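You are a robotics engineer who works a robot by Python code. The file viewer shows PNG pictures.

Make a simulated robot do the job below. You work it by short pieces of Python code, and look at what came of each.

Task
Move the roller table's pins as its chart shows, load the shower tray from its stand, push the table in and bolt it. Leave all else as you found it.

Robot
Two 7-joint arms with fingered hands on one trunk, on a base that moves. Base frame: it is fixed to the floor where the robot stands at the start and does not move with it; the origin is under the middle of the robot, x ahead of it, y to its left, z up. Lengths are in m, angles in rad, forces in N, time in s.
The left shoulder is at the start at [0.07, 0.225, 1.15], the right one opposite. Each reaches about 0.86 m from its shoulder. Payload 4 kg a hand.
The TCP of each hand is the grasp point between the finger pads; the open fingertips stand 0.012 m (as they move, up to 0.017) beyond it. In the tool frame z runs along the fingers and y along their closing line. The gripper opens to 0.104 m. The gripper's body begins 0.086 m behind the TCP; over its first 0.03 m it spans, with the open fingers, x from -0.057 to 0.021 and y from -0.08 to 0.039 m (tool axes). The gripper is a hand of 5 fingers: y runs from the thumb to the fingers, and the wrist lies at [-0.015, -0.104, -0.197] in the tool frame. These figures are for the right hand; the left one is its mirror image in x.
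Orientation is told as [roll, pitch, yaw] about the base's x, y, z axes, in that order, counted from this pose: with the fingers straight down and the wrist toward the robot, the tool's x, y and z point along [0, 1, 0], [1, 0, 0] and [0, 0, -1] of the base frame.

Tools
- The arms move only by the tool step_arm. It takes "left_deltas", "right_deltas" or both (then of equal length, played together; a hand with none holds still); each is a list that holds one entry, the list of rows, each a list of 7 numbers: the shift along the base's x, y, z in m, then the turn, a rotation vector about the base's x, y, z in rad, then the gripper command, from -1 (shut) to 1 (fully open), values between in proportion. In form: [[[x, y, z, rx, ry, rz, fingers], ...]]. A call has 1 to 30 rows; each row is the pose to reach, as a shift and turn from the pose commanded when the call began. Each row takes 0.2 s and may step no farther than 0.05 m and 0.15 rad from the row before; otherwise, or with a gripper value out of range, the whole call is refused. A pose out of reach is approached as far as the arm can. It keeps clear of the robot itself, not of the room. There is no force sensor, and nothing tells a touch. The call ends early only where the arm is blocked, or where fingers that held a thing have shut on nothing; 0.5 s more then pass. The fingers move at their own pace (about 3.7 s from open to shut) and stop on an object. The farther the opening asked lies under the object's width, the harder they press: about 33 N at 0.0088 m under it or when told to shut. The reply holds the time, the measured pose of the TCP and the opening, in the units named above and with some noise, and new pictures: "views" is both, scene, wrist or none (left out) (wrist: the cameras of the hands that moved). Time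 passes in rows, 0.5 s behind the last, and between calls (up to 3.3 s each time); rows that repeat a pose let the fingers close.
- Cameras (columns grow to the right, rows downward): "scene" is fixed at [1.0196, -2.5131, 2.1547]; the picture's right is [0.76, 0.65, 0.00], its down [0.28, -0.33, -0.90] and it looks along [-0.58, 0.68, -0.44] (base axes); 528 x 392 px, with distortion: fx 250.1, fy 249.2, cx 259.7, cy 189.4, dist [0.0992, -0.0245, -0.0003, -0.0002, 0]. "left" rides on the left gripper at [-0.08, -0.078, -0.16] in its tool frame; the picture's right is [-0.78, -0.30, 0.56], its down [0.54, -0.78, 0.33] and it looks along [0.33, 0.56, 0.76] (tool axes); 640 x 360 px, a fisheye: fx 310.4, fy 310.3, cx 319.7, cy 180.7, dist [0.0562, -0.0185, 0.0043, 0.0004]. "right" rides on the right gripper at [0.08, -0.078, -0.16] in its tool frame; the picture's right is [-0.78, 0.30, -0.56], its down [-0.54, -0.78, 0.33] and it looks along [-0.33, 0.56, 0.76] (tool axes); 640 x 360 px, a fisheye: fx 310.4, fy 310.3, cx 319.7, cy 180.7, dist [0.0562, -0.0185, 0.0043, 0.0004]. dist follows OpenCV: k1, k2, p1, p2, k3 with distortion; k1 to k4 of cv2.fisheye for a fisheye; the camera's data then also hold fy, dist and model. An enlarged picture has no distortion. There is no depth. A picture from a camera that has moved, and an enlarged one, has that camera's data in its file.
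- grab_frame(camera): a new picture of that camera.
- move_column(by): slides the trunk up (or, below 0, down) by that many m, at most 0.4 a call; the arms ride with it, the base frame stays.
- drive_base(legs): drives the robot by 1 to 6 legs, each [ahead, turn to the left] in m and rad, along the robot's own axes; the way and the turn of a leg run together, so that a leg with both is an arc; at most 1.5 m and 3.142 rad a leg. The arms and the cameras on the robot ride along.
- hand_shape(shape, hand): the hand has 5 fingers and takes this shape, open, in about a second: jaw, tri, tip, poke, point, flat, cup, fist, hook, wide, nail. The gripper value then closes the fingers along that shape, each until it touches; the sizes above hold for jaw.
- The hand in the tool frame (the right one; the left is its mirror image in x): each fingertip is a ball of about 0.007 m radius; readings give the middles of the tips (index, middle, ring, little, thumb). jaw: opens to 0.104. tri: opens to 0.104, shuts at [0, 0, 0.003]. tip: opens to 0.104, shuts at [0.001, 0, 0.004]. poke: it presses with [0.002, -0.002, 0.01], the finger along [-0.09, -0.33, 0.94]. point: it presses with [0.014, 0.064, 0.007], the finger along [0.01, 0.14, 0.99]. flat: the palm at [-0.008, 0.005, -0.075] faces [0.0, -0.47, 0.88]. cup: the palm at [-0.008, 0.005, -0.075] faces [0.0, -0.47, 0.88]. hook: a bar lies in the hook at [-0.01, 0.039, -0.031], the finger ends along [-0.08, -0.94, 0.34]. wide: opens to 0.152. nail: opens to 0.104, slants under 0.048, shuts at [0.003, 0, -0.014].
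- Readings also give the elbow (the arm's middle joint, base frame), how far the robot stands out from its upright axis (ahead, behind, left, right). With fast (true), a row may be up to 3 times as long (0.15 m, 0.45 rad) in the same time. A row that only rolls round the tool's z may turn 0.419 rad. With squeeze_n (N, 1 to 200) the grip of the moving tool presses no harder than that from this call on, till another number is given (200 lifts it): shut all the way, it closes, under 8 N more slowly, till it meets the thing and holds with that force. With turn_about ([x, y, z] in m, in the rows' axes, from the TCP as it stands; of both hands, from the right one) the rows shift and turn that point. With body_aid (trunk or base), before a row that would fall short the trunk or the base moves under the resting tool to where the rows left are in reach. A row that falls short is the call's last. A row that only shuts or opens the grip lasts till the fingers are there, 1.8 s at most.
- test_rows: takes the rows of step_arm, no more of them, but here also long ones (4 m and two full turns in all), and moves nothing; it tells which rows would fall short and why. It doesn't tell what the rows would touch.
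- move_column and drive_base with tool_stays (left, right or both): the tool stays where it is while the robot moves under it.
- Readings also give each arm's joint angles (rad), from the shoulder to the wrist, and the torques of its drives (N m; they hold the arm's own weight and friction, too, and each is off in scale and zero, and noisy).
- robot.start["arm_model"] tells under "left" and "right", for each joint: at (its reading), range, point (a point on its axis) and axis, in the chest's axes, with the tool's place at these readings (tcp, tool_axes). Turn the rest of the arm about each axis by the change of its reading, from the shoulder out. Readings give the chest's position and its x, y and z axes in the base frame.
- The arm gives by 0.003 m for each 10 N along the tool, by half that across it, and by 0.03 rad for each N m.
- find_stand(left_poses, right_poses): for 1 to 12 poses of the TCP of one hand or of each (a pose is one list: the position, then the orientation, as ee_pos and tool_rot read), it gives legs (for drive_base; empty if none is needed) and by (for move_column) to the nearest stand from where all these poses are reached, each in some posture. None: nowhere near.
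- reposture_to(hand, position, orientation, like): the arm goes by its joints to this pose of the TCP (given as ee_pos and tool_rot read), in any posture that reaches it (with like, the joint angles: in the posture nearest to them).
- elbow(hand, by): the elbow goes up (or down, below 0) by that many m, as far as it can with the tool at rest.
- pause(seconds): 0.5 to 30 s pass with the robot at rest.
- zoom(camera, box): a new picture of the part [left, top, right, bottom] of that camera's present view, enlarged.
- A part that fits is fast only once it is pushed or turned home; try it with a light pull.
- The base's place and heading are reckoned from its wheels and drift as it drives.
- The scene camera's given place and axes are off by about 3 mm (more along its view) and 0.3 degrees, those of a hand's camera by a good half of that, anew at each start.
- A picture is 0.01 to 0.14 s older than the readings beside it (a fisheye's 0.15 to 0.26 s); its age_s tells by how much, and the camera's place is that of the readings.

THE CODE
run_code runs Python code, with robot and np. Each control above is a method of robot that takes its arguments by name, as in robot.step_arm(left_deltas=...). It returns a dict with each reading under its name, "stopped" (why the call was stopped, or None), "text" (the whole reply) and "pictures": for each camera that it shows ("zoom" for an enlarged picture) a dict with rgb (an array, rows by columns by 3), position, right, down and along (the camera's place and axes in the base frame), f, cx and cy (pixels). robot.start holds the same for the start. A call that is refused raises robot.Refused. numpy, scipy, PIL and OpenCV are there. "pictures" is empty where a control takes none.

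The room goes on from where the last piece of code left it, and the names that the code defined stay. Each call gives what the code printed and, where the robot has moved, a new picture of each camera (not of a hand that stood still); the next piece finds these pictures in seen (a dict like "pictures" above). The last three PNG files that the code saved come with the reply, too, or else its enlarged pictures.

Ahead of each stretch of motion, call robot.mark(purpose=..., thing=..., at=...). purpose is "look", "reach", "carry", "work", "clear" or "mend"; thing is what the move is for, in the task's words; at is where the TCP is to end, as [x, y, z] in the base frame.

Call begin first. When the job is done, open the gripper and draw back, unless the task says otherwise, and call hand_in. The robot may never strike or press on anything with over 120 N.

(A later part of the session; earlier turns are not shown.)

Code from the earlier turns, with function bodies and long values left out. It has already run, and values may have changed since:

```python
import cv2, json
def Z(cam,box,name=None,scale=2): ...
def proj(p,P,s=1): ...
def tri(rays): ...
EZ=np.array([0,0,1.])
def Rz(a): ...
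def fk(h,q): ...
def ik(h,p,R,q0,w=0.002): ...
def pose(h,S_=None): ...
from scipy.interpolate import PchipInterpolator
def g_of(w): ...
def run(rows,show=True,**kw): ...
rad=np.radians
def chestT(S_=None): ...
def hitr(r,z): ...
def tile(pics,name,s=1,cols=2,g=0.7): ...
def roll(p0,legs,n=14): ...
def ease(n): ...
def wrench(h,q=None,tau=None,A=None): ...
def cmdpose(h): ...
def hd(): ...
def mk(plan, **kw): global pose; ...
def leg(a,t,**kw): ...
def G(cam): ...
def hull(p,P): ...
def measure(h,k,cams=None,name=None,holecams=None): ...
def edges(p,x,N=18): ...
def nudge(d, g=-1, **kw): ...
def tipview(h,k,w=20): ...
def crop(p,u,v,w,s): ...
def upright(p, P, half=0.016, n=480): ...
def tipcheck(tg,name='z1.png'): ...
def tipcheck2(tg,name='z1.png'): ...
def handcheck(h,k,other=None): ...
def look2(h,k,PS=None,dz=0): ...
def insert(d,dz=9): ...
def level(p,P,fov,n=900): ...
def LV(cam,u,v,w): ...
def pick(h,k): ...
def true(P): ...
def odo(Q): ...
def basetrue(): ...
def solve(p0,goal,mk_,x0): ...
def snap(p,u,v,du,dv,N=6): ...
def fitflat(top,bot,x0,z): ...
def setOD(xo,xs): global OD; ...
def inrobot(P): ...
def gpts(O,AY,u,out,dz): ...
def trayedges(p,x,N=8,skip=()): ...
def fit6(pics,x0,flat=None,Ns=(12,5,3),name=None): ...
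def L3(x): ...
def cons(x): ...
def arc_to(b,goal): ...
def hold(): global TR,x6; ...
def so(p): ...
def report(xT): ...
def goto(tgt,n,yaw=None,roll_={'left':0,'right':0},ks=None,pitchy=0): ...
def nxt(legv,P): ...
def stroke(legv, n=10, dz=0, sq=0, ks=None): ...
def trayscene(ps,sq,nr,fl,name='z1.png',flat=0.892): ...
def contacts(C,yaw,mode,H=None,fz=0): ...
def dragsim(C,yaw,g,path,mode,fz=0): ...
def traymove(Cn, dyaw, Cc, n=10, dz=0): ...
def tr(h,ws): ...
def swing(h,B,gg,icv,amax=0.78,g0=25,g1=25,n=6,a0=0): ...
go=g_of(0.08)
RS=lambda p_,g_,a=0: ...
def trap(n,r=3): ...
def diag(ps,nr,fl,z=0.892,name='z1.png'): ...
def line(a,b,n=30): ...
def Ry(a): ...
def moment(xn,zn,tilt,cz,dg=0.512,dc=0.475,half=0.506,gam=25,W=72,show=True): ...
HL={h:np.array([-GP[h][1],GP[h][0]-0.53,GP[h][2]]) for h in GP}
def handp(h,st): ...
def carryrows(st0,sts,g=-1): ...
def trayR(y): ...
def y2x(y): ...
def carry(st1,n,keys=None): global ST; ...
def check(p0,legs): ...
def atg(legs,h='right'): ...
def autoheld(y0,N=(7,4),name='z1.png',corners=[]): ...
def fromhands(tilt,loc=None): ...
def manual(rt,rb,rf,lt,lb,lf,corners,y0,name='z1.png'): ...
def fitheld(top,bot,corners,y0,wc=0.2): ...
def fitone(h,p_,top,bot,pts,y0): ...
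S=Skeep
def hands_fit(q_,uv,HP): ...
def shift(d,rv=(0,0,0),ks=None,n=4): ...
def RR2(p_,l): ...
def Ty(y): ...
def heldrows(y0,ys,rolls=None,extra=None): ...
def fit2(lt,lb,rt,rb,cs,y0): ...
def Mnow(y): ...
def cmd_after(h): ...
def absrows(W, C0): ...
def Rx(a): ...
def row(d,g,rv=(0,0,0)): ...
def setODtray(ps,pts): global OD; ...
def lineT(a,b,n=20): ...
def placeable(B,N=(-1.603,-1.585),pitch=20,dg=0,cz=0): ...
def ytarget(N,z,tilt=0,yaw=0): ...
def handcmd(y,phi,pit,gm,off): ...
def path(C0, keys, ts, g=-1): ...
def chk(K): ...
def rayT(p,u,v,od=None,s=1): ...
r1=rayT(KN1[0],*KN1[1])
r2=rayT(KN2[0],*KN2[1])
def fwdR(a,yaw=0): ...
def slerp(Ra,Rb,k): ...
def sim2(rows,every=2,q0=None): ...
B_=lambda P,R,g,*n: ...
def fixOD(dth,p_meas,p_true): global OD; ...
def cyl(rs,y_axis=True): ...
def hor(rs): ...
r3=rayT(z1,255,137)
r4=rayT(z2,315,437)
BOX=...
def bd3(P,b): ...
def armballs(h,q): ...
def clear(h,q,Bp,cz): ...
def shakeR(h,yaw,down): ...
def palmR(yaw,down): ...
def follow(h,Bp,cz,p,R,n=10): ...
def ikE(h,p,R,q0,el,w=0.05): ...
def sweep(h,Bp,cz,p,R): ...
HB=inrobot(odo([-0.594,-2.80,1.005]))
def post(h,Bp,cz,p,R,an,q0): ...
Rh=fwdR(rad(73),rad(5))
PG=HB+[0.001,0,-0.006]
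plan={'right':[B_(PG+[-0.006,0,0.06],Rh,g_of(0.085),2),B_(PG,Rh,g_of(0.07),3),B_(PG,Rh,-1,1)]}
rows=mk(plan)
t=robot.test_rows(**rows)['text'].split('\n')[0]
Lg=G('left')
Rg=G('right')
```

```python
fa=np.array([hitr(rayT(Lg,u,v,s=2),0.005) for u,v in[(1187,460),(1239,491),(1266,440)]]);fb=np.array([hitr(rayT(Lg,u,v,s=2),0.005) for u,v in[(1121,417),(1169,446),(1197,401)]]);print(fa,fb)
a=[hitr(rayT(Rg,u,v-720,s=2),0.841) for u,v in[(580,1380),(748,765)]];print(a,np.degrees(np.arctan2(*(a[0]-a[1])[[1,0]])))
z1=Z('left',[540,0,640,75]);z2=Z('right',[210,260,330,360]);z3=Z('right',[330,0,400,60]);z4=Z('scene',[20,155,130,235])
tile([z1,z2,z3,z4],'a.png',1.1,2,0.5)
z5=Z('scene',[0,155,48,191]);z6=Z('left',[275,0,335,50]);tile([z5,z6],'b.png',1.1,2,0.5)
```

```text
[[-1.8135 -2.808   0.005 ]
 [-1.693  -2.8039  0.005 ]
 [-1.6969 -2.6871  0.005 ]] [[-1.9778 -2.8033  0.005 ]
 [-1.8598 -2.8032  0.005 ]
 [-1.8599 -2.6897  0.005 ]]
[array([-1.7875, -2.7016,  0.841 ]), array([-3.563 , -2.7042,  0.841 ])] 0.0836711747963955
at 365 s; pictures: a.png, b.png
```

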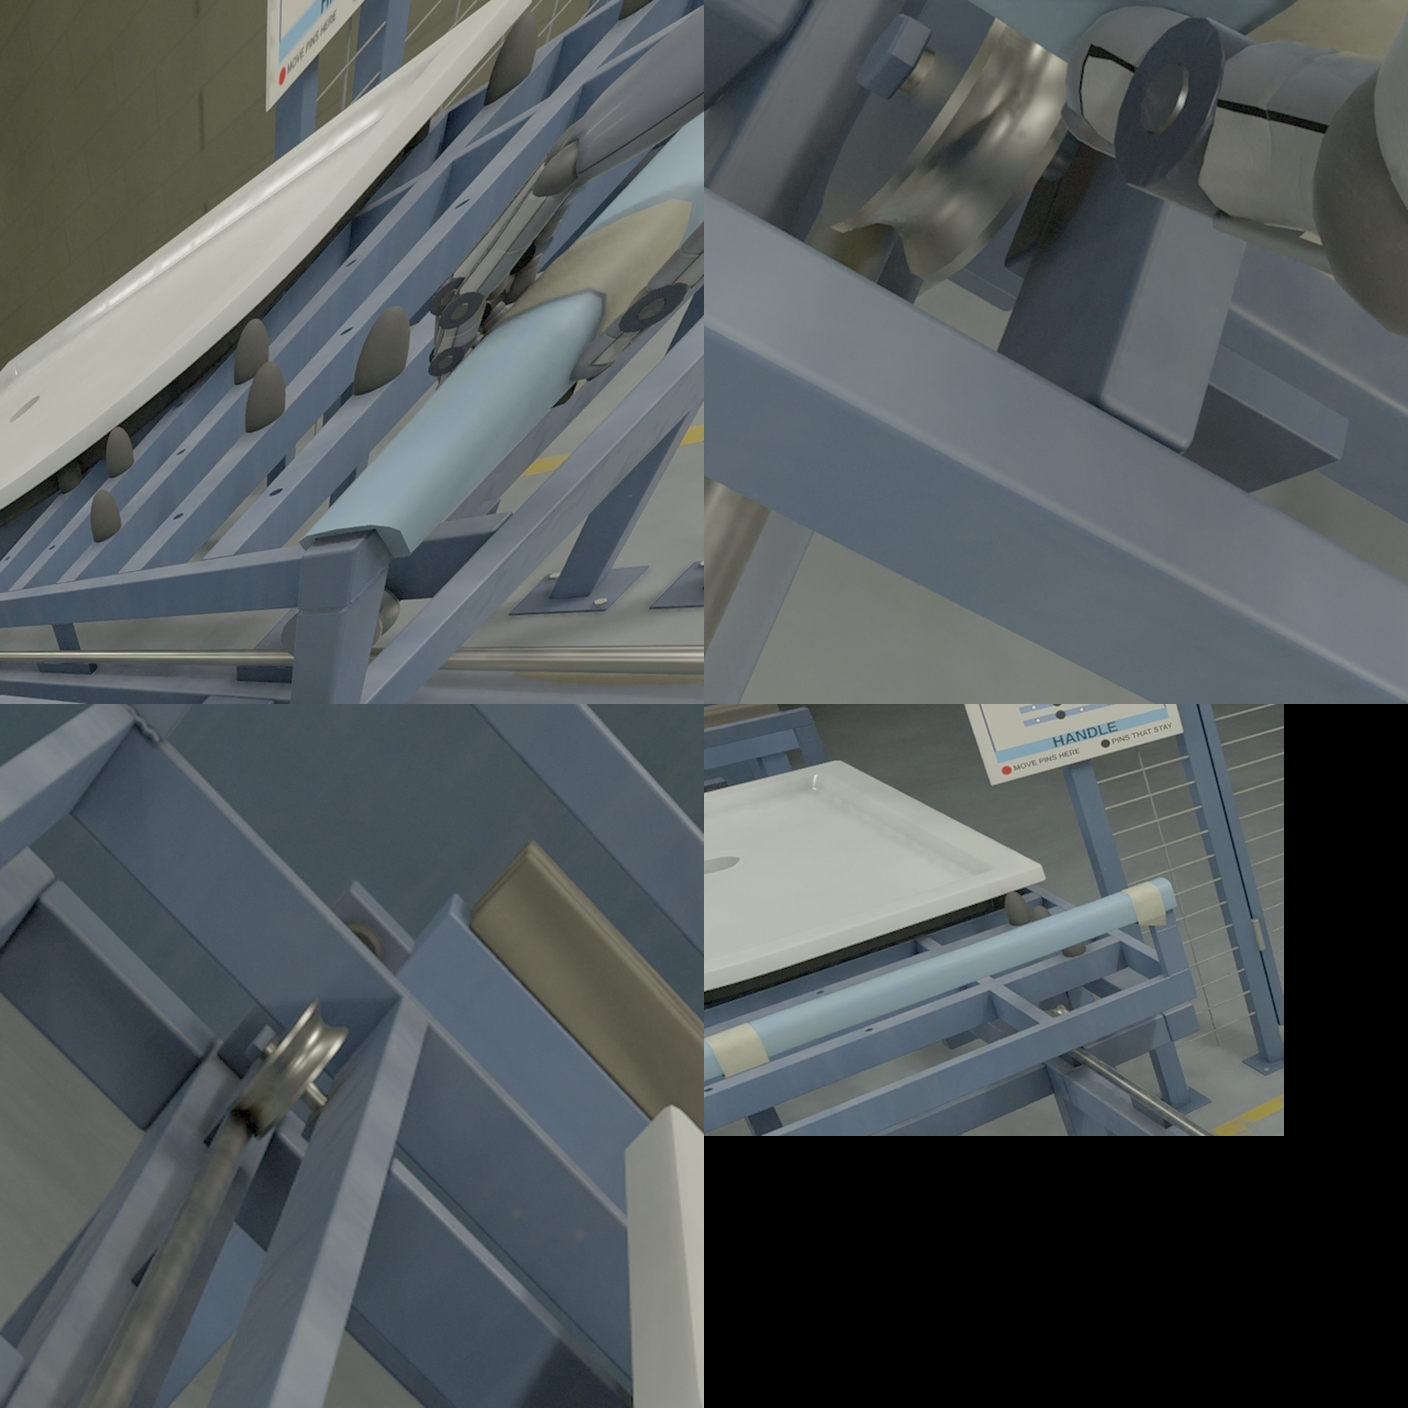

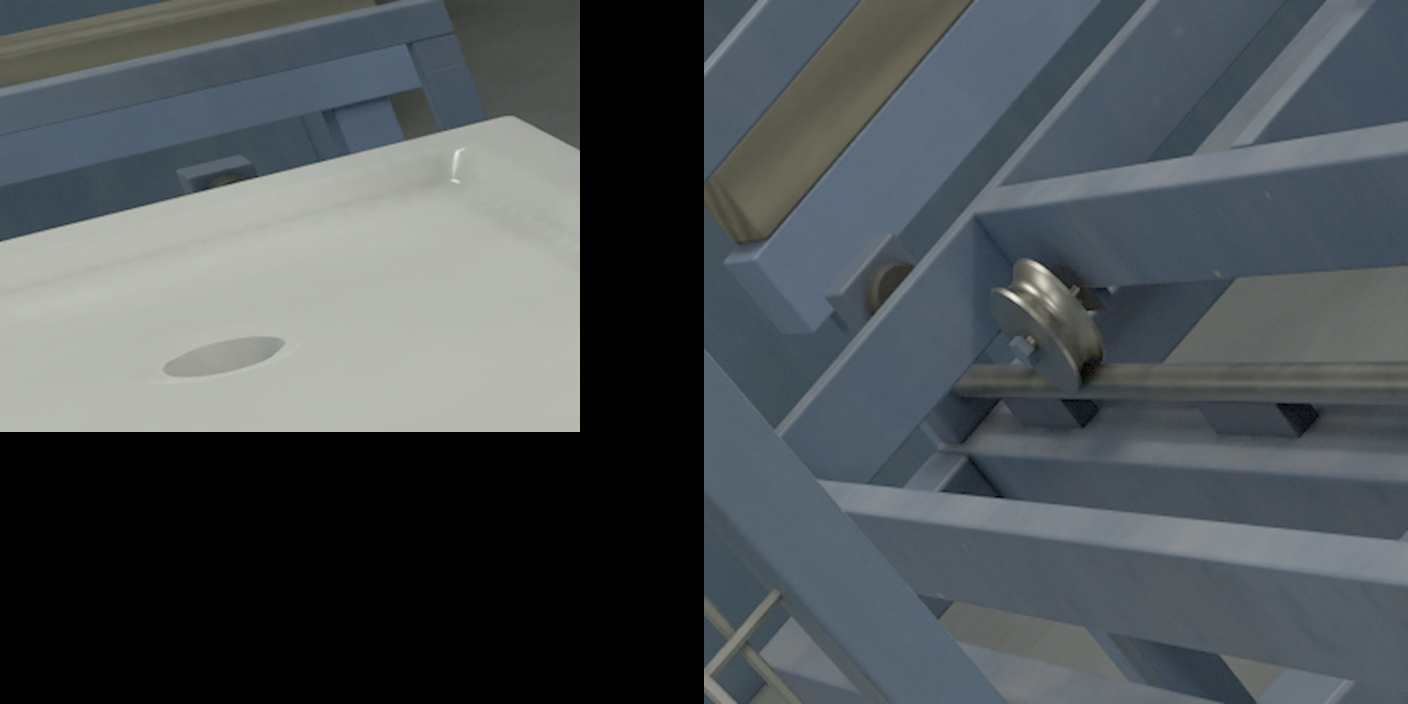

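```python
for z in(0.80,0.815,0.83): print('lug',z,[hitr(rayT(z2,u-704,v,s=1.1),z).round(3) for u,v in[(1340,459),(1348,422),(1209,386)]])
print('front beam far edge',[hitr(rayT(z2,u-704,v,s=1.1),0.841).round(3) for u,v in[(706,190),(1400,575),(1186,452)]])
print('near edge',[hitr(rayT(z2,u-704,v,s=1.1),0.841).round(3) for u,v in[(706,318),(1400,695)]])
print('plate corners',tri([rayT(z3,355,882-704,s=1.1),rayT(z6,829-704,298,s=1.1)]))
print('inner corner',tri([rayT(z3,402,995-704,s=1.1),rayT(z6,976-704,214,s=1.1)]))
o,d=rayT(z6,829-704,298,s=1.1);print([ (o+d*(Y-o[1])/d[1]).round(3) for Y in(-2.77,-2.785,-2.80)])
o,d=rayT(z6,976-704,214,s=1.1);print([ (o+d*(Y-o[1])/d[1]).round(3) for Y in(-2.725,)])
o,d=rayT(z6,957-704,385,s=1.1);print('rod end',[ (o+d*(Y-o[1])/d[1]).round(3) for Y in(-2.745,-2.755)])
o,d=rayT(z6,1085-704,372,s=1.1);print('wheel contact',[ (o+d*(Y-o[1])/d[1]).round(3) for Y in(-2.745,-2.755)])
print(true(cmdpose('right')[0]))
```

```text
lug 0.8 [array([-1.819, -2.637,  0.8  ]), array([-1.828, -2.637,  0.8  ]), array([-1.819, -2.677,  0.8  ])]
lug 0.815 [array([-1.812, -2.647,  0.815]), array([-1.82 , -2.647,  0.815]), array([-1.811, -2.685,  0.815])]
lug 0.83 [array([-1.804, -2.657,  0.83 ]), array([-1.812, -2.657,  0.83 ]), array([-1.804, -2.693,  0.83 ])]
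front beam far edge [array([-1.784, -2.809,  0.841]), array([-1.784, -2.644,  0.841]), array([-1.785, -2.7  ,  0.841])]
near edge [array([-1.765, -2.798,  0.841]), array([-1.763, -2.64 ,  0.841])]
plate corners (array([-3.7507, -2.7712,  0.83  ]), [0.0014, 0.0014])
inner corner (array([-3.5365, -2.7141,  0.837 ]), [0.0001, 0.0001])
[array([-3.756, -2.77 ,  0.828]), array([-3.698, -2.785,  0.839]), array([-3.639, -2.8  ,  0.851])]
[array([-3.502, -2.725,  0.844])]
rod end [array([-3.723, -2.745,  0.728]), array([-3.686, -2.755,  0.737])]
wheel contact [array([-3.456, -2.745,  0.739]), array([-3.424, -2.755,  0.748])]
[-1.7774 -2.7852  0.996 ]
at 365 s; pictures: scene
```

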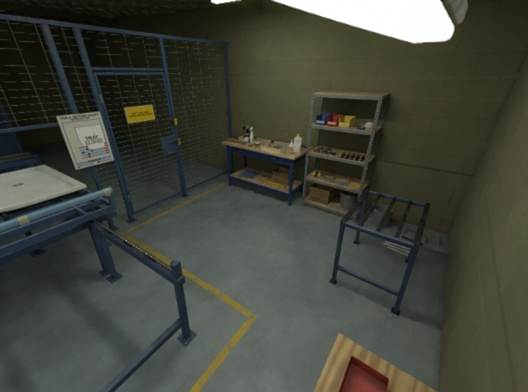

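```python
def dT(v): return odo(np.array(v,float))-odo(np.zeros(3))
xs=[0.006,0.022,0.044,0.067,0.089,0.107,0.120,0.129,0.136,0.142,0.147]
rows={'right_deltas':[[[*map(float,dT([-x_,-0.011*min(1,(i+1)/3),0])),0,0,0,-1] for i,x_ in enumerate(xs)]]}
p0=cmdpose('right')[0]
robot.mark(purpose='work',thing="roller table",at=[float(v) for v in p0+dT([-xs[-1],-0.011,0])])
r=run(rows);print(true(pose('right')[0]),true(cmdpose('right')[0]),wrench('right'),S['right_fingertips'])
z2=Z('right',[210,260,330,360]);z6=Z('left',[262,0,322,50]);z1=Z('left',[500,10,620,110]);z3=Z('right',[330,0,400,60]);tile([z2,z6,z1,z3],'a.png',1.1,2,0.5)
```

```text
t 367.7 stopped None base [-0.9885, -3.1202, -3.092] chest z 1.2382
  right [-1.6432, -2.8313, 0.998] [0.012, -0.247, -2.99] w 0.0344 q [1.541, 1.087, -1.765, 1.681, -2.262, 0.634, -2.253] tau [14.08, -4.51, 8.16, -4.98, -2.95, -3.95, -0.23] el [-1.2506, -2.6234, 1.2283]
  NOTE ["right joints allow a turn about the tool's z of: [3.142, -0.175]"]
[-1.9087 -2.796   0.998 ] [-1.9238 -2.796   0.9967] [-35.   -3.5 -15.3  -0.8   2.2   1.1] [[0.0044, 0.0215, 0.0036], [-0.0112, 0.0215, 0.0022], [-0.0273, 0.0233, -0.0008], [-0.0419, 0.0265, -0.0131], [0.0053, -0.0314, 0.0034]]
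at 368 s; pictures: scene, right, left, a.png
```

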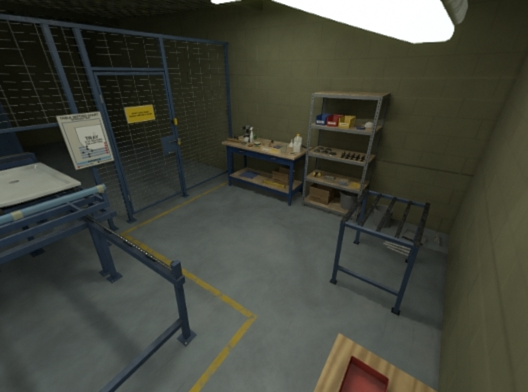

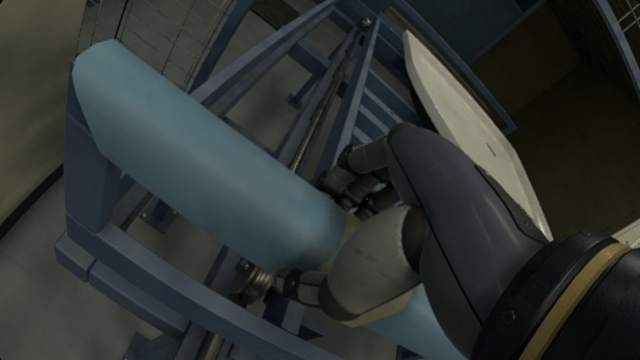

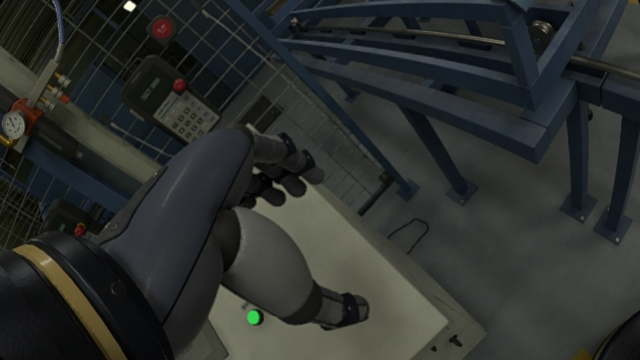

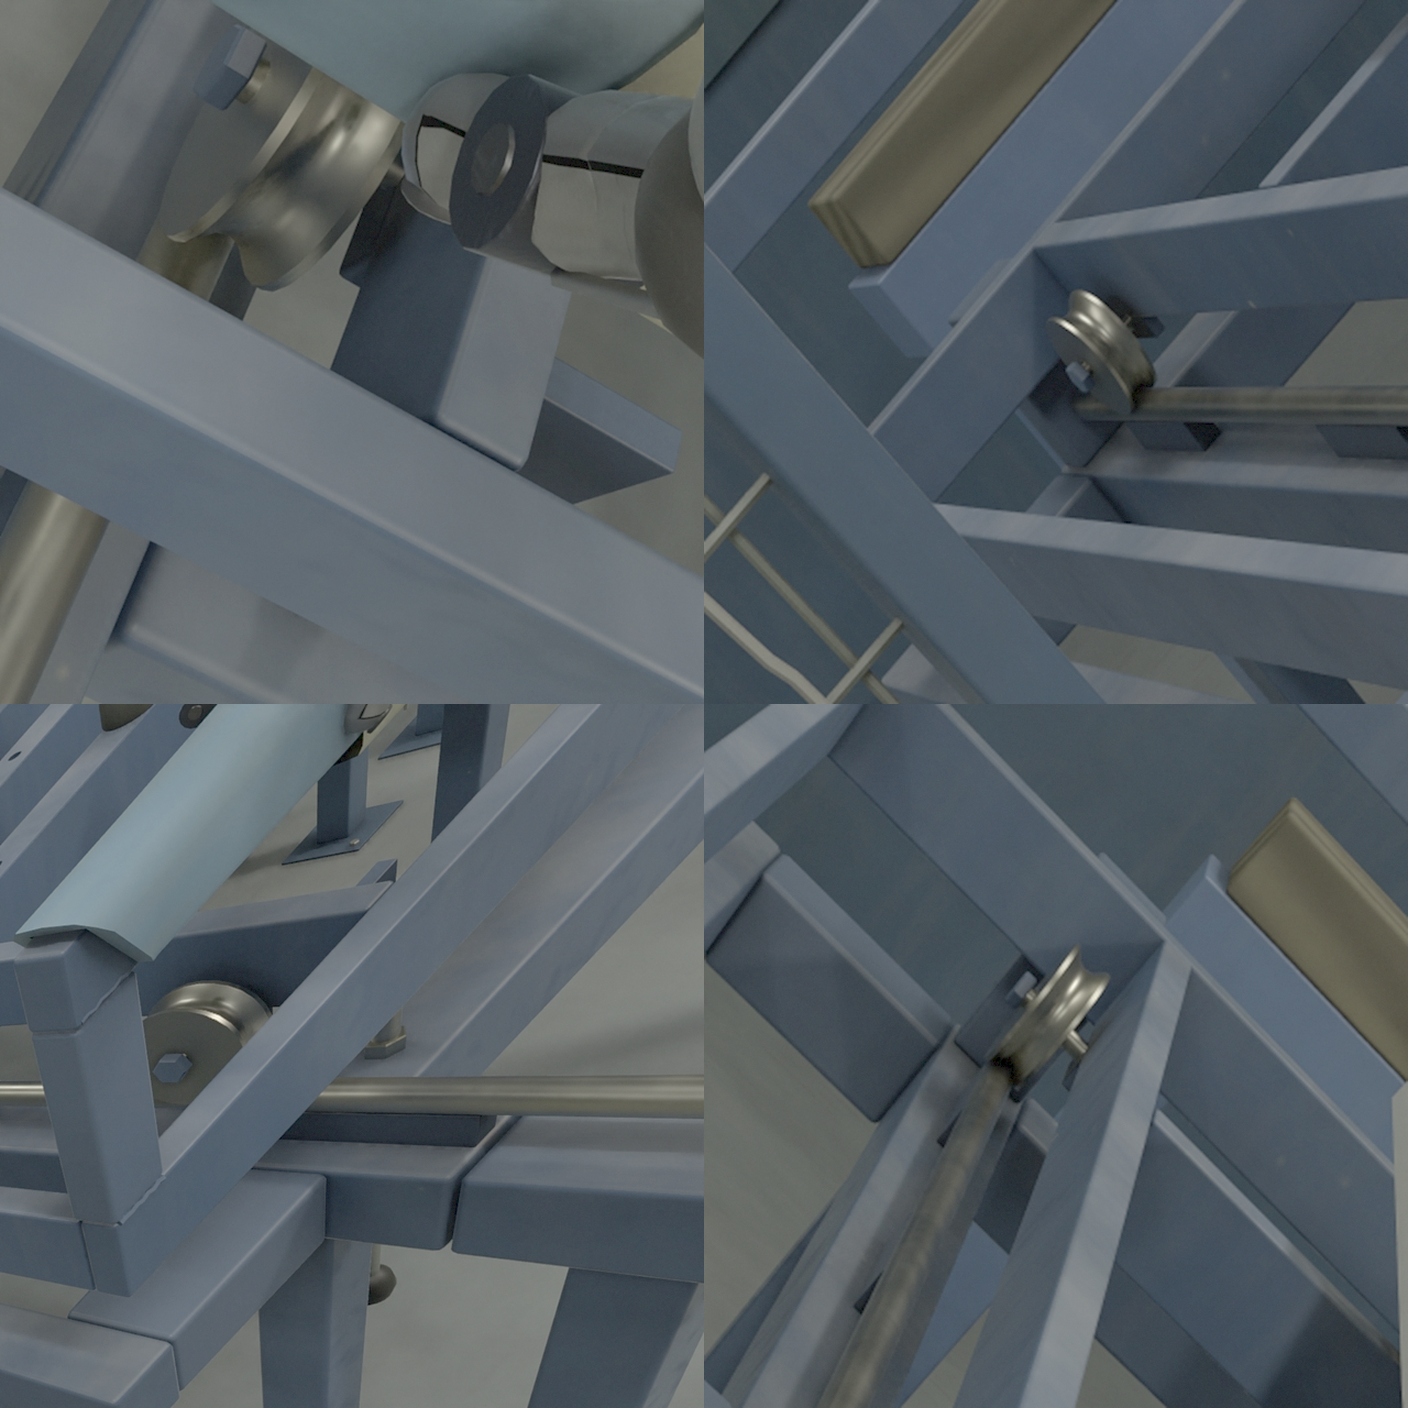

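```python
lugT=tri([rayT(z2,673,470,s=1.1),rayT(z1,396,862-704,s=1.1)]);print('lug corner',lugT)
for z in(0.815,0.83): print('lug',z,[hitr(rayT(z2,u,v,s=1.1),z).round(3) for u,v in[(673,470),(545,401)]])
print('front beam far edge',[hitr(rayT(z2,u,v,s=1.1),0.841).round(3) for u,v in[(2,186),(700,577)]])
r5=rayT(z1,385,1043-704,s=1.1);r6=rayT(z1,374,1283-704,s=1.1)
print(hor([r1,r2,r3,r4,r5,r6]))
for Y in(-2.66,-2.67): print([ (o+d*(Y-o[1])/d[1]).round(3) for o,d in (r5,r6)])
print('inner corner',tri([rayT(z3,1166-704,940-704,s=1.1),rayT(z6,1034-704,247,s=1.1)]))
o,d=rayT(z6,1034-704,247,s=1.1);print([ (o+d*(Y-o[1])/d[1]).round(3) for Y in(-2.725,)])
o,d=rayT(z6,951-704,322,s=1.1);print('plate',[ (o+d*(Y-o[1])/d[1]).round(3) for Y in(-2.77,-2.785)])
o,d=rayT(z6,1075-704,408,s=1.1);print('rod end',[ (o+d*(Y-o[1])/d[1]).round(3) for Y in(-2.745,-2.755)])
z7=Z('left',[545,10,605,70]);z8=Z('left',[560,85,620,145]);z9=Z('scene',[20,155,130,235]);tile([z7,z8,z9],'a.png',1.1,2,0.5)
```

```text
lug corner (array([-1.9412, -2.6447,  0.8146]), [0.0007, 0.0007])
lug 0.815 [array([-1.94 , -2.645,  0.815]), array([-1.94 , -2.683,  0.815])]
lug 0.83 [array([-1.933, -2.655,  0.83 ]), array([-1.933, -2.691,  0.83 ])]
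front beam far edge [array([-1.913, -2.817,  0.841]), array([-1.911, -2.651,  0.841])]
(array([-1.9298, -2.6625]), array([ 0.0006, -0.002 ,  0.0003, -0.0003,  0.0016, -0.003 ]), [0.468, 0.459, 0.699, 0.575, 0.696, 0.44])
[array([-1.933, -2.66 ,  0.693]), array([-1.928, -2.66 ,  0.439])]
[array([-1.928, -2.67 ,  0.702]), array([-1.923, -2.67 ,  0.451])]
inner corner (array([-3.7178, -2.7039,  0.8291]), [0.0014, 0.0014])
[array([-3.646, -2.725,  0.842])]
plate [array([-3.781, -2.77 ,  0.825]), array([-3.721, -2.785,  0.837])]
rod end [array([-3.756, -2.745,  0.724]), array([-3.718, -2.755,  0.733])]
at 368 s; pictures: a.png
```

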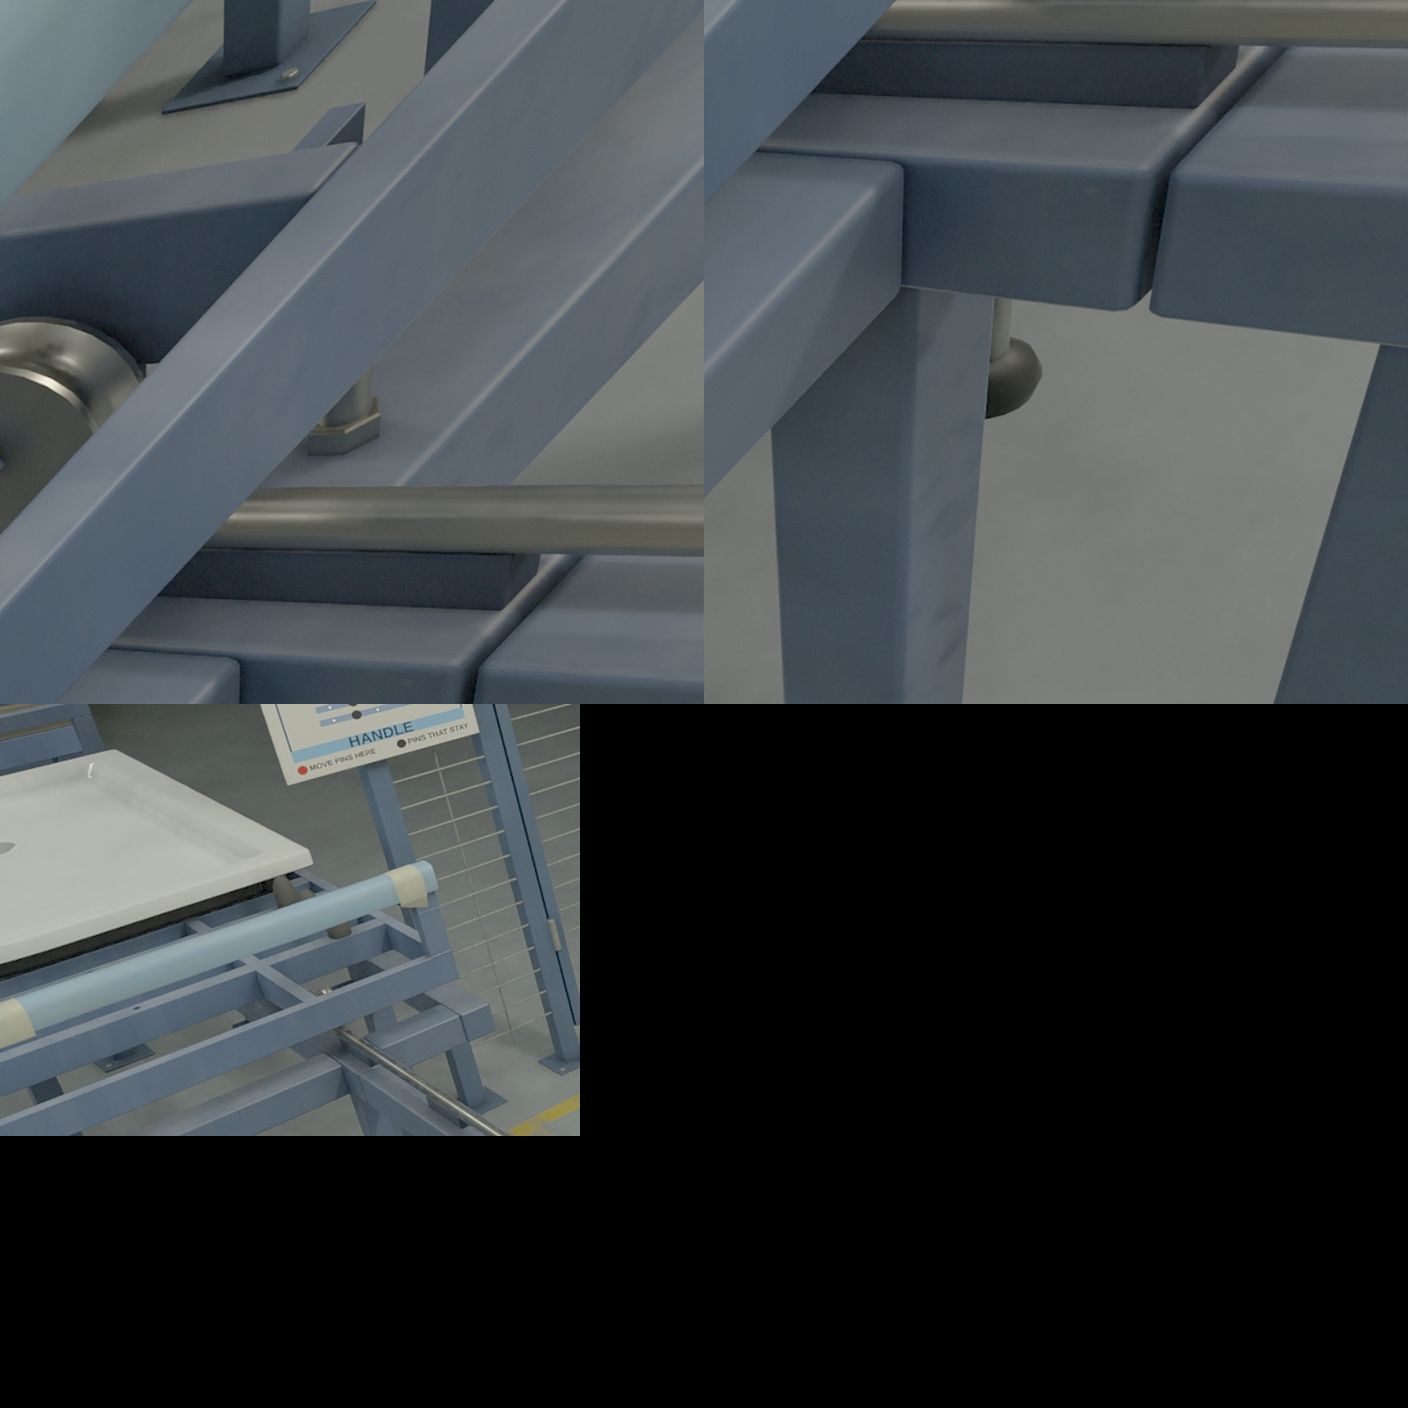

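```python
rows={'right_deltas':[[[*map(float,dT([-x_,0,0])),0,0,0,-1] for x_ in (0.004,0.008)]]}
r=run(rows);print(true(pose('right')[0]),true(cmdpose('right')[0]),wrench('right'),S['right_fingertips'])
z7b=Z('left',[545,10,605,70]);tile([z7,z7b],'a.png',1.1,2,0.5)
def tm(a,b,box):
    A=cv2.cvtColor(a['rgb'],cv2.COLOR_RGB2GRAY);Bq=cv2.cvtColor(b['rgb'],cv2.COLOR_RGB2GRAY);u0,v0,u1,v1=box
    m=cv2.matchTemplate(Bq,A[v0:v1,u0:u1],cv2.TM_CCOEFF_NORMED);_,s_,_,l=cv2.minMaxLoc(m);return l[0]-u0,l[1]-v0,round(s_,2)
print('nut',tm(z7,z7b,(290,375,360,425)),'lug',tm(z7,z7b,(280,85,345,140)),'mm/px',1000*0.85/z7['f'])
```

```text
t 368.6 stopped None base [-0.9887, -3.1202, -3.09] chest z 1.2385
  right [-1.6478, -2.8321, 0.9995] [0.012, -0.24, -2.99] w 0.0342 q [1.546, 1.068, -1.768, 1.651, -2.234, 0.634, -2.276] tau [15.97, -6.35, 9.31, -7.03, -3.69, -4.82, -0.14] el [-1.2586, -2.6293, 1.2295]
  NOTE ["right joints allow a turn about the tool's z of: [2.967, -0.175]"]
[-1.9133 -2.7964  0.9995] [-1.9321 -2.7957  0.9968] [-47.7  -5.3 -17.8  -0.7   1.9   1. ] [[0.0062, 0.018, 0.0027], [-0.0104, 0.0186, 0.0006], [-0.0261, 0.0262, -0.0001], [-0.0419, 0.0265, -0.0131], [0.0042, -0.037, 0.0038]]
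nut (2, 0, 0.98) lug (1, 1, 0.99) mm/px 0.6859264041316978
at 369 s; pictures: scene, right, a.png
```

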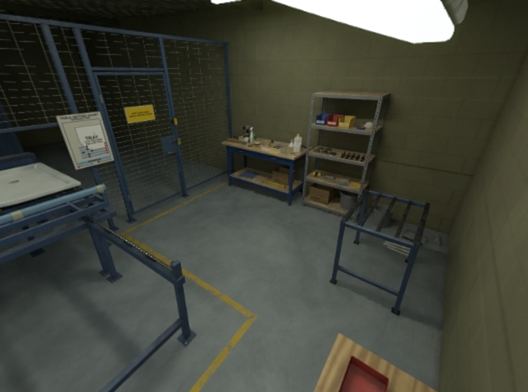

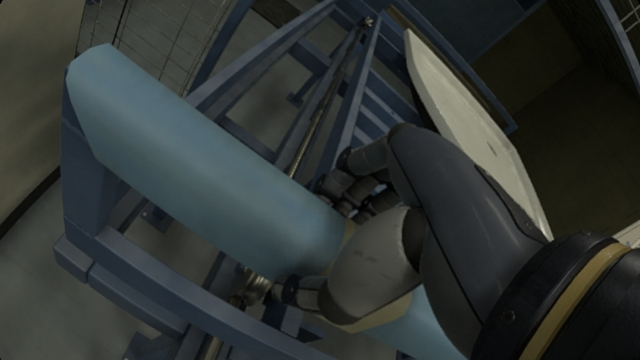

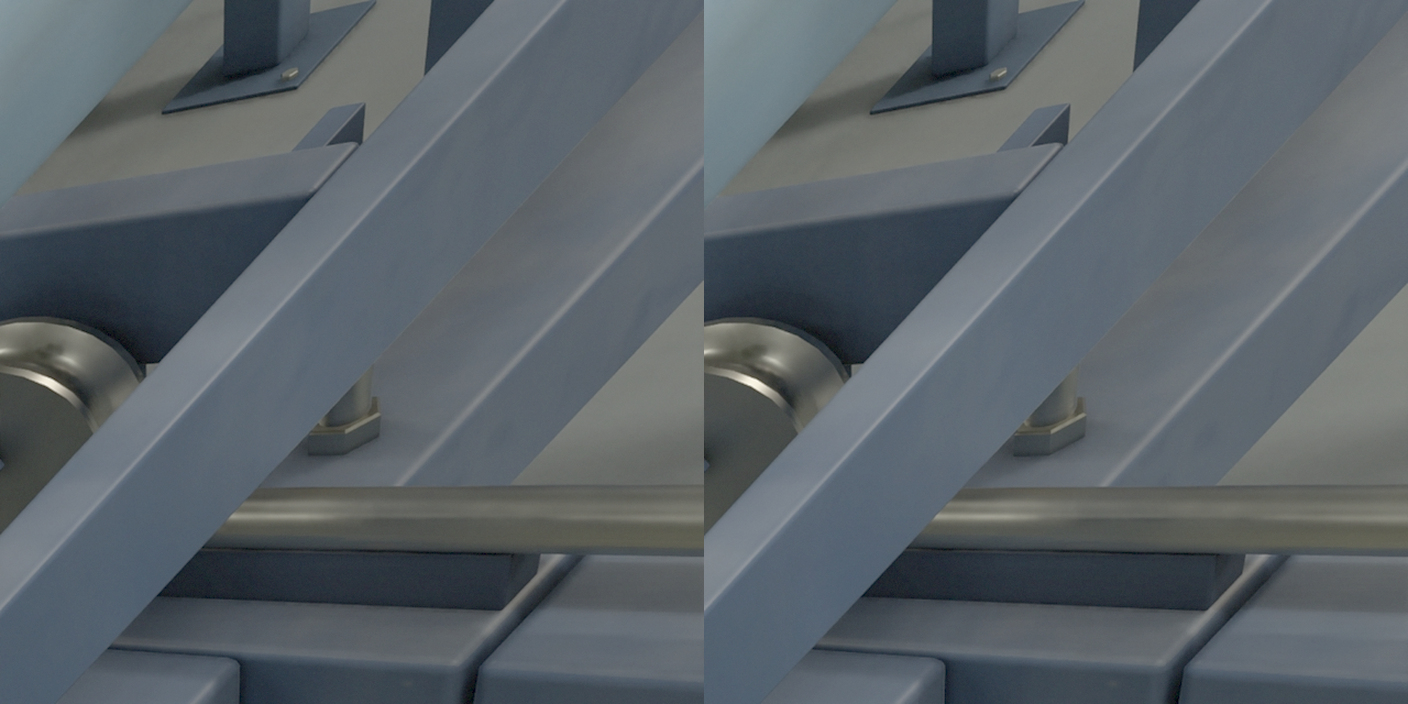

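```python
atY=lambda r_,Y:(r_[0]+r_[1]*(Y-r_[0][1])/r_[1][1]).round(3)
atX=lambda r_,X:(r_[0]+r_[1]*(X-r_[0][0])/r_[1][0]).round(3)
print('rail',[atY(rayT(z8,u-704,v,s=1.1),-2.787) for u,v in[(1175,178),(1155,315),(1135,170),(1125,308)]])
print('legB',[atY(rayT(z8,u-704,v,s=1.1),-2.772) for u,v in[(778,560),(905,560)]],atY(rayT(z8,973-704,560,s=1.1),-2.722))
print('cross top',[hitr(rayT(z7,u,v,s=1.1),0.692).round(3) for u,v in[(405,475),(700,170),(240,484)]],'bottom',[atX(rayT(z7,u,v,s=1.1),-1.905) for u,v in[(495,485),(700,283)]])
print('knob',atY(rayT(z8,998-704,376,s=1.1),-2.667),atY(rayT(z8,1042-704,376,s=1.1),-2.667))
print('desk corner',[hitr(rayT(Lg,904,638,s=2),z).round(3) for z in (0.8,0.85,0.9)])
KNOB=np.array([-1.928,-2.668,0.452])
BOX.update({'cross':(-1.96,-1.90,-2.71,-1.8,0.63,0.70),'table':(-3.7,-1.885,-2.965,-1.55,0.775,0.845),'handle':(-1.925,-1.878,-2.965,-1.55,0.84,1.04),'legA':(-1.782,-1.728,-2.773,-2.72,0,0.62),'legB':(-1.946,-1.892,-2.773,-2.72,0,0.62),'rail':(-3.7,-0.49,-2.79,-2.705,0.60,0.69),'rod':(-3.7,-0.5,-2.758,-2.734,0.67,0.735)})
B=basetrue();print(B)
for legs in([[0.17,-0.55]],[[0.0,-0.6],[0.2,0.25]],[[0.0,-0.8],[0.22,0.45]],[[0,-0.45],[0.2,0]]):
    Bp=roll(B,legs)[-1];print(legs,Bp,np.degrees(Bp[2]),'leg dist',np.hypot(Bp[0]+1.73,Bp[1]+2.77))
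    for cz in(0.88,0.94):
      for yw,dn in[(-150,20),(-140,20),(-140,30)]:
        R=shakeR('right',rad(yw),rad(dn));print('  ',cz,yw,dn,sweep('right',Bp,cz,KNOB,R),[post('right',Bp,cz,KNOB,R,an,[1,.6,-1.9,1.3,-1.,-.8,-2.3])[0].round(2).tolist() for an in(60,100)])
```

```text
rail [array([-1.828, -2.787,  0.7  ]), array([-1.828, -2.787,  0.639]), array([-1.837, -2.787,  0.703]), array([-1.835, -2.787,  0.641])]
legB [array([-1.947, -2.772,  0.425]), array([-1.899, -2.772,  0.449])] [-1.901 -2.722  0.386]
cross top [array([-1.901, -2.685,  0.692]), array([-1.899, -2.531,  0.692]), array([-1.95 , -2.689,  0.692])] bottom [array([-1.905, -2.616,  0.625]), array([-1.905, -2.495,  0.615])]
knob [-1.924 -2.667  0.447] [-1.909 -2.667  0.451]
desk corner [array([-1.768, -3.356,  0.8  ]), array([-1.751, -3.352,  0.85 ]), array([-1.735, -3.348,  0.9  ])]
[-1.2788 -3.1353 -3.1684]
[[0.17, -0.55]] [-1.4391 -3.0854 -3.7184] -213.04965603280576 leg dist 0.42907280933976916
   0.88 -150 20 (np.float64(0.54), [-26, 3, 9, -16, -54, -84, -24]) [[1.15, 0.47, -2.21, 1.27, -0.9, -0.77, -2.33], [0.71, 0.57, -1.41, 1.27, -1.12, -0.41, -2.73]]
   0.88 -140 20 (np.float64(0.56), [-2, 31, 16, -16, -51, -92, -41]) [[1.13, 0.5, -2.16, 1.16, -1.29, -0.62, -2.05], [0.72, 0.57, -1.36, 1.16, -1.87, -0.24, -2.04]]
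   0.88 -140 30 (np.float64(0.54), [-2, 25, 31, -5, -47, -95, -38]) [[1.22, 0.52, -2.19, 1.27, -0.99, -0.51, -2.4], [0.85, 0.61, -1.52, 1.27, -0.89, -0.22, -2.98]]
   0.94 -150 20 (np.float64(0.58), [-32, -5, 3, -3, -45, -93, -49]) [[0.99, 0.37, -2.18, 0.98, -1.06, -0.75, -2.15], [0.66, 0.44, -1.43, 0.98, -1.53, -0.43, -2.31]]
   0.94 -140 20 (np.float64(0.6), [-13, 12, 22, -4, -41, -82, -71]) [[0.97, 0.37, -2.12, 0.85, -1.49, -0.66, -1.83], [0.69, 0.42, -1.39, 0.85, -2.25, -0.39, -1.66]]
   0.94 -140 30 (np.float64(0.58), [-8, 18, 26, 14, -31, -79, -64]) [[1.06, 0.42, -2.15, 1.02, -1.22, -0.52, -2.18], [0.72, 0.48, -1.39, 1.02, -1.73, -0.18, -2.27]]
[[0.0, -0.6], [0.2, 0.25]] [-1.4537 -3.0393 -3.5184] -201.5905001301893 leg dist 0.3858599090527965
   0.88 -150 20 (np.float64(0.49), [-5, 9, 9, 9, -23, -74, -42]) [[1.09, 0.72, -2.18, 1.55, -0.82, -0.99, -2.49], [0.45, 0.78, -1.22, 1.55, -1.01, -0.59, -2.91]]
   0.88 -140 20 (np.float64(0.5), [27, 45, 45, 17, -22, -73, -51]) [[1.06, 0.77, -2.11, 1.48, -1.1, -0.79, -2.35], [0.42, 0.79, -1.12, 1.48, -1.34, -0.34, -2.65]]
   0.88 -140 30 (np.float64(0.48), [20, 35, 36, 26, -16, -72, -51]) [[1.17, 0.79, -2.17, 1.58, -0.82, -0.71, -2.65], [0.79, 0.87, -1.61, 1.58, -0.81, -0.51, -2.98]]
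   0.94 -150 20 (np.float64(0.53), [-8, 9, 9, 9, -4, -70, -49]) [[0.93, 0.61, -2.12, 1.3, -0.93, -0.97, -2.36], [0.43, 0.66, -1.26, 1.3, -1.28, -0.58, -2.64]]
   0.94 -140 20 (np.float64(0.55), [21, 44, 45, 43, -3, -65, -63]) [[0.9, 0.66, -2.04, 1.23, -1.24, -0.79, -2.2], [0.42, 0.67, -1.16, 1.23, -1.76, -0.39, -2.24]]
   0.94 -140 30 (np.float64(0.52), [17, 33, 36, 36, 6, -60, -58]) [[1.0, 0.69, -2.1, 1.36, -0.97, -0.7, -2.51], [0.46, 0.72, -1.18, 1.36, -1.1, -0.32, -2.97]]
[[0.0, -0.8], [0.22, 0.45]] [-1.4586 -3.0118 -3.5184] -201.5905001301893 leg dist 0.36346039320932827
   0.88 -150 20 (np.float64(0.48), [-3, 9, 9, 9, -2, -59, -65]) [[1.11, 0.67, -2.24, 1.6, -0.76, -1.08, -2.52], [0.48, 0.76, -1.31, 1.6, -0.96, -0.68, -2.94]]
   0.88 -140 20 (np.float64(0.49), [31, 45, 45, 34, -2, -58, -71]) [[1.08, 0.74, -2.16, 1.54, -1.01, -0.86, -2.42], [0.44, 0.79, -1.19, 1.54, -1.21, -0.41, -2.78]]
   0.88 -140 30 (np.float64(0.47), [22, 36, 36, 36, 3, -53, -71]) [[1.18, 0.75, -2.21, 1.64, -0.75, -0.8, -2.7], [0.86, 0.84, -1.74, 1.63, -0.76, -0.62, -2.98]]
   0.94 -150 20 (np.float64(0.52), [-6, 9, 9, 9, 9, -52, -69]) [[0.95, 0.57, -2.18, 1.35, -0.86, -1.04, -2.41], [0.45, 0.65, -1.33, 1.35, -1.2, -0.66, -2.71]]
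   0.94 -140 20 (np.float64(0.54), [27, 45, 45, 45, 18, -50, -78]) [[0.92, 0.63, -2.1, 1.29, -1.15, -0.86, -2.28], [0.42, 0.67, -1.22, 1.29, -1.58, -0.44, -2.42]]
   0.94 -140 30 (np.float64(0.51), [21, 35, 36, 36, 27, -46, -75]) [[1.02, 0.66, -2.15, 1.41, -0.89, -0.78, -2.57], [0.53, 0.73, -1.35, 1.41, -1.01, -0.44, -2.98]]
[[0, -0.45], [0.2, 0]] [-1.4565 -3.0435 -3.6184] -207.3200780814975 leg dist 0.3867876426768279
   0.88 -150 20 (np.float64(0.5), [-9, 9, 9, 9, -25, -77, -42]) [[1.13, 0.59, -2.23, 1.48, -0.81, -0.94, -2.46], [0.59, 0.69, -1.36, 1.48, -1.0, -0.56, -2.89]]
   0.88 -140 20 (np.float64(0.51), [21, 45, 41, 13, -24, -72, -53]) [[1.11, 0.64, -2.17, 1.4, -1.1, -0.75, -2.3], [0.57, 0.71, -1.27, 1.4, -1.37, -0.32, -2.59]]
   0.88 -140 30 (np.float64(0.49), [15, 34, 36, 21, -19, -71, -52]) [[1.21, 0.66, -2.21, 1.51, -0.82, -0.67, -2.61], [0.88, 0.76, -1.68, 1.51, -0.8, -0.46, -2.98]]
   0.94 -150 20 (np.float64(0.55), [-14, 9, 9, 9, -10, -73, -52]) [[0.98, 0.5, -2.19, 1.23, -0.93, -0.92, -2.33], [0.54, 0.58, -1.38, 1.23, -1.29, -0.55, -2.6]]
   0.94 -140 20 (np.float64(0.56), [15, 40, 45, 36, -8, -66, -67]) [[0.96, 0.54, -2.12, 1.14, -1.26, -0.76, -2.14], [0.54, 0.59, -1.3, 1.14, -1.81, -0.38, -2.16]]
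   0.94 -140 30 (np.float64(0.54), [12, 32, 36, 36, 0, -62, -62]) [[1.05, 0.56, -2.16, 1.28, -0.99, -0.66, -2.46], [0.58, 0.63, -1.32, 1.28, -1.13, -0.29, -2.91]]
at 369 s; pictures: none, as the robot has not moved
```

```python
legsB=[[0.03,-0.68],[0.18,0.33]];Bp=roll(B,legsB)[-1];print(Bp,np.degrees(Bp[2]))
C0={h:(inrobot(cmdpose(h)[0]),Rz(-hd())@cmdpose(h)[1]) for h in HL}
dX=Rz(-B[2])@np.array([1.,0,0]);dY=Rz(-B[2])@np.array([0,1.,0])
cz0=S['chest position'][2]
PL=np.array([0.28,0.07,cz0-0.30]);RL=fwdR(rad(66),rad(-68))
p0,R0_=C0['right'];g7=g_of(0.072)
WR=[(p0+dX*0.009,R0_,g7),(p0+dX*0.019,R0_,g7),(p0+dX*0.024,R0_,g7),(p0+dX*0.024,R0_,g7)]
WL=[(C0['left'][0],C0['left'][1],go)]*4
PR=np.array([0.46,-0.30,1.10]);RR_=fwdR(rad(75),rad(18))
n=10;kk=np.array(ease(n))
Pr=PchipInterpolator([-1,0,4,10,11],np.array([WR[-1][0],WR[-1][0],p0+dX*0.045+EZ*0.075,PR,PR]))(np.arange(1,n+1))
kr=PchipInterpolator([-1,0,3,10,11],[0,0,0.03,1,1])(np.arange(1,n+1))
WR+=[(Pr[i],slerp(R0_,RR_,kr[i]),g7) for i in range(n)]
WL+=[(C0['left'][0]+(PL-C0['left'][0])*k,slerp(C0['left'][1],RL,k),go) for k in kk]
rows=absrows({'left':WL,'right':WR},C0)
for k,v in rows.items(): print(k,np.linalg.norm(np.diff(np.array(v[0])[:,:3],axis=0),axis=1).max(),np.linalg.norm(np.diff(np.array(v[0])[:,3:6],axis=0),axis=1).max())
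qq=sim2(rows,1)
print(robot.test_rows(**rows)['text'].split('\n')[0])
for cz in(1.24,1.1,0.93): print(cz,clear('left',qq['left'],Bp,cz))
P,R,pts,_=fk('left',qq['left']);T=lambda v:Rz(Bp[2])@v+[Bp[0],Bp[1],0.93];cam=P+R@[-.08,-.078,-.16];print(T(P),T(cam),T(pts[3]))
pv=dict(Lg);pv['position']=T(cam)
for k,v in(('right',[-.78,-.3,.56]),('down',[.54,-.78,.33]),('along',[.33,.56,.76])): pv[k]=Rz(Bp[2])@R@v
print(proj(pv,np.array([KNOB,KNOB+EZ*.32])))
```

```text
[-1.4598 -3.0323 -3.5184] -201.5905001301893
left_deltas 0.044891120072059525 0.12871487112194616
right_deltas 0.03752497180141441 0.042693725445876185
left
0 [ 1.35  1.31 -1.15  2.36  1.06 -1.1   0.81] 0.0 tcp [-1.753 -3.346  1.12 ] el [-1.46 -3.67  1.22] wr [-1.62 -3.41  1.29] cam [-1.62 -3.31  1.25]
1 [ 1.35  1.31 -1.15  2.36  1.06 -1.1   0.81] 0.0 tcp [-1.753 -3.346  1.12 ] el [-1.46 -3.67  1.22] wr [-1.62 -3.41  1.29] cam [-1.62 -3.31  1.25]
2 [ 1.35  1.31 -1.15  2.36  1.06 -1.1   0.81] 0.0 tcp [-1.753 -3.346  1.12 ] el [-1.46 -3.67  1.22] wr [-1.62 -3.41  1.29] cam [-1.62 -3.31  1.25]
3 [ 1.35  1.31 -1.15  2.36  1.06 -1.1   0.81] 0.0 tcp [-1.753 -3.346  1.12 ] el [-1.46 -3.67  1.22] wr [-1.62 -3.41  1.29] cam [-1.62 -3.31  1.25]
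4 [ 1.33  1.32 -1.16  2.38  1.05 -1.07  0.8 ] 0.0 tcp [-1.748 -3.342  1.115] el [-1.45 -3.67  1.22] wr [-1.61 -3.41  1.28] cam [-1.61 -3.31  1.25]
5 [ 1.29  1.35 -1.18  2.42  1.02 -1.    0.79] 0.0 tcp [-1.733 -3.331  1.101] el [-1.44 -3.67  1.22] wr [-1.6  -3.41  1.26] cam [-1.59 -3.31  1.23]
6 [ 1.23  1.38 -1.21  2.48  0.97 -0.89  0.77] 0.0 tcp [-1.712 -3.314  1.081] el [-1.43 -3.68  1.22] wr [-1.59 -3.41  1.24] cam [-1.57 -3.31  1.21]
7 [ 1.15  1.39 -1.25  2.49  0.93 -0.75  0.69] 0.009 tcp [-1.685 -3.294  1.056] el [-1.43 -3.68  1.21] wr [-1.58 -3.41  1.21] cam [-1.54 -3.31  1.19]
8 [ 1.03  1.39 -1.29  2.49  0.88 -0.6   0.58] 0.018 tcp [-1.657 -3.272  1.029] el [-1.42 -3.68  1.2 ] wr [-1.57 -3.41  1.18] cam [-1.51 -3.31  1.16]
9 [ 0.91  1.36 -1.32  2.49  0.8  -0.47  0.49] 0.021 tcp [-1.628 -3.25   1.002] el [-1.43 -3.67  1.19] wr [-1.56 -3.4   1.14] cam [-1.49 -3.3   1.13]
10 [ 0.79  1.32 -1.34  2.49  0.7  -0.4   0.43] 0.019 tcp [-1.602 -3.23   0.978] el [-1.43 -3.67  1.17] wr [-1.55 -3.39  1.11] cam [-1.47 -3.3   1.1 ]
11 [ 0.7   1.27 -1.36  2.49  0.62 -0.36  0.37] 0.014 tcp [-1.581 -3.213  0.957] el [-1.43 -3.67  1.15] wr [-1.53 -3.38  1.09] cam [-1.45 -3.3   1.07]
12 [ 0.64  1.24 -1.37  2.49  0.57 -0.35  0.33] 0.009 tcp [-1.566 -3.202  0.944] el [-1.43 -3.66  1.14] wr [-1.52 -3.37  1.08] cam [-1.44 -3.3   1.06]
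13 [ 0.62  1.23 -1.38  2.49  0.56 -0.35  0.31] 0.006 tcp [-1.561 -3.198  0.938] el [-1.43 -3.66  1.14] wr [-1.52 -3.37  1.07] cam [-1.44 -3.3   1.05]
right
0 [ 1.54  1.05 -1.77  1.61 -2.22  0.61 -2.29] 0.0 tcp [-1.923 -2.796  0.997] el [-1.51 -2.63  1.23] wr [-1.78 -2.77  1.16] cam [-1.8  -2.86  1.13]
1 [ 1.53  1.08 -1.77  1.65 -2.25  0.62 -2.26] 0.0 tcp [-1.913 -2.796  0.997] el [-1.5  -2.62  1.23] wr [-1.77 -2.77  1.16] cam [-1.79 -2.86  1.13]
2 [ 1.53  1.09 -1.76  1.68 -2.26  0.62 -2.25] 0.0 tcp [-1.908 -2.796  0.997] el [-1.49 -2.62  1.23] wr [-1.76 -2.77  1.16] cam [-1.79 -2.86  1.13]
3 [ 1.53  1.09 -1.76  1.68 -2.26  0.62 -2.25] 0.0 tcp [-1.908 -2.796  0.997] el [-1.49 -2.62  1.23] wr [-1.76 -2.77  1.16] cam [-1.79 -2.86  1.13]
4 [ 1.55  1.1  -1.76  1.69 -2.23  0.64 -2.27] 0.0 tcp [-1.906 -2.796  1.007] el [-1.49 -2.62  1.23] wr [-1.76 -2.77  1.17] cam [-1.79 -2.86  1.14]
5 [ 1.6   1.12 -1.75  1.72 -2.18  0.68 -2.31] 0.0 tcp [-1.902 -2.796  1.03 ] el [-1.49 -2.62  1.24] wr [-1.75 -2.77  1.2 ] cam [-1.78 -2.86  1.17]
6 [ 1.65  1.14 -1.74  1.75 -2.12  0.73 -2.36] 0.0 tcp [-1.895 -2.796  1.056] el [-1.48 -2.61  1.25] wr [-1.75 -2.76  1.22] cam [-1.77 -2.86  1.19]
7 [ 1.68  1.17 -1.73  1.78 -2.08  0.76 -2.4 ] 0.0 tcp [-1.887 -2.796  1.072] el [-1.47 -2.61  1.25] wr [-1.74 -2.76  1.24] cam [-1.77 -2.86  1.21]
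8 [ 1.7   1.22 -1.72  1.85 -2.05  0.77 -2.43] 0.0 tcp [-1.87  -2.798  1.079] el [-1.46 -2.6   1.25] wr [-1.72 -2.76  1.24] cam [-1.75 -2.86  1.22]
9 [ 1.72  1.29 -1.71  1.96 -2.04  0.78 -2.45] 0.0 tcp [-1.839 -2.803  1.086] el [-1.43 -2.59  1.25] wr [-1.69 -2.76  1.25] cam [-1.71 -2.86  1.22]
10 [ 1.74  1.39 -1.71  2.08 -2.02  0.8  -2.48] 0.0 tcp [-1.803 -2.81   1.092] el [-1.4  -2.59  1.25] wr [-1.66 -2.76  1.26] cam [-1.67 -2.86  1.23]
11 [ 1.75  1.48 -1.7   2.2  -2.    0.82 -2.51] 0.0 tcp [-1.767 -2.816  1.096] el [-1.37 -2.58  1.25] wr [-1.62 -2.76  1.26] cam [-1.64 -2.86  1.23]
12 [ 1.76  1.54 -1.69  2.28 -1.98  0.83 -2.54] 0.0 tcp [-1.741 -2.821  1.099] el [-1.35 -2.58  1.24] wr [-1.6  -2.77  1.26] cam [-1.61 -2.87  1.23]
13 [ 1.77  1.57 -1.68  2.31 -1.97  0.83 -2.55] 0.0 tcp [-1.731 -2.823  1.1  ] el [-1.34 -2.58  1.24] wr [-1.59 -2.77  1.26] cam [-1.6  -2.87  1.23]
left hand would fall short: row 8, 9, 10, 11, 12, 13, 14 (row 8: joint 4 at its end (1 is at the shoulder); short by 0.023 m and 0.052 rad; the last pose is in reach with the trunk moved by 0.05 m; with body_aid the robot looks for a place from which the rows are in reach)
1.24 (-0.02, 'desk')
1.1 (-0.068, 'desk')
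0.93 (-0.068, 'desk')
[-1.7574 -2.9906  0.624 ] [-1.679  -3.1272  0.7391] [-1.7922 -3.4697  0.8266]
[[299.8435 205.689 ]
 [169.0871  83.7142]]
at 369 s; pictures: scene
```

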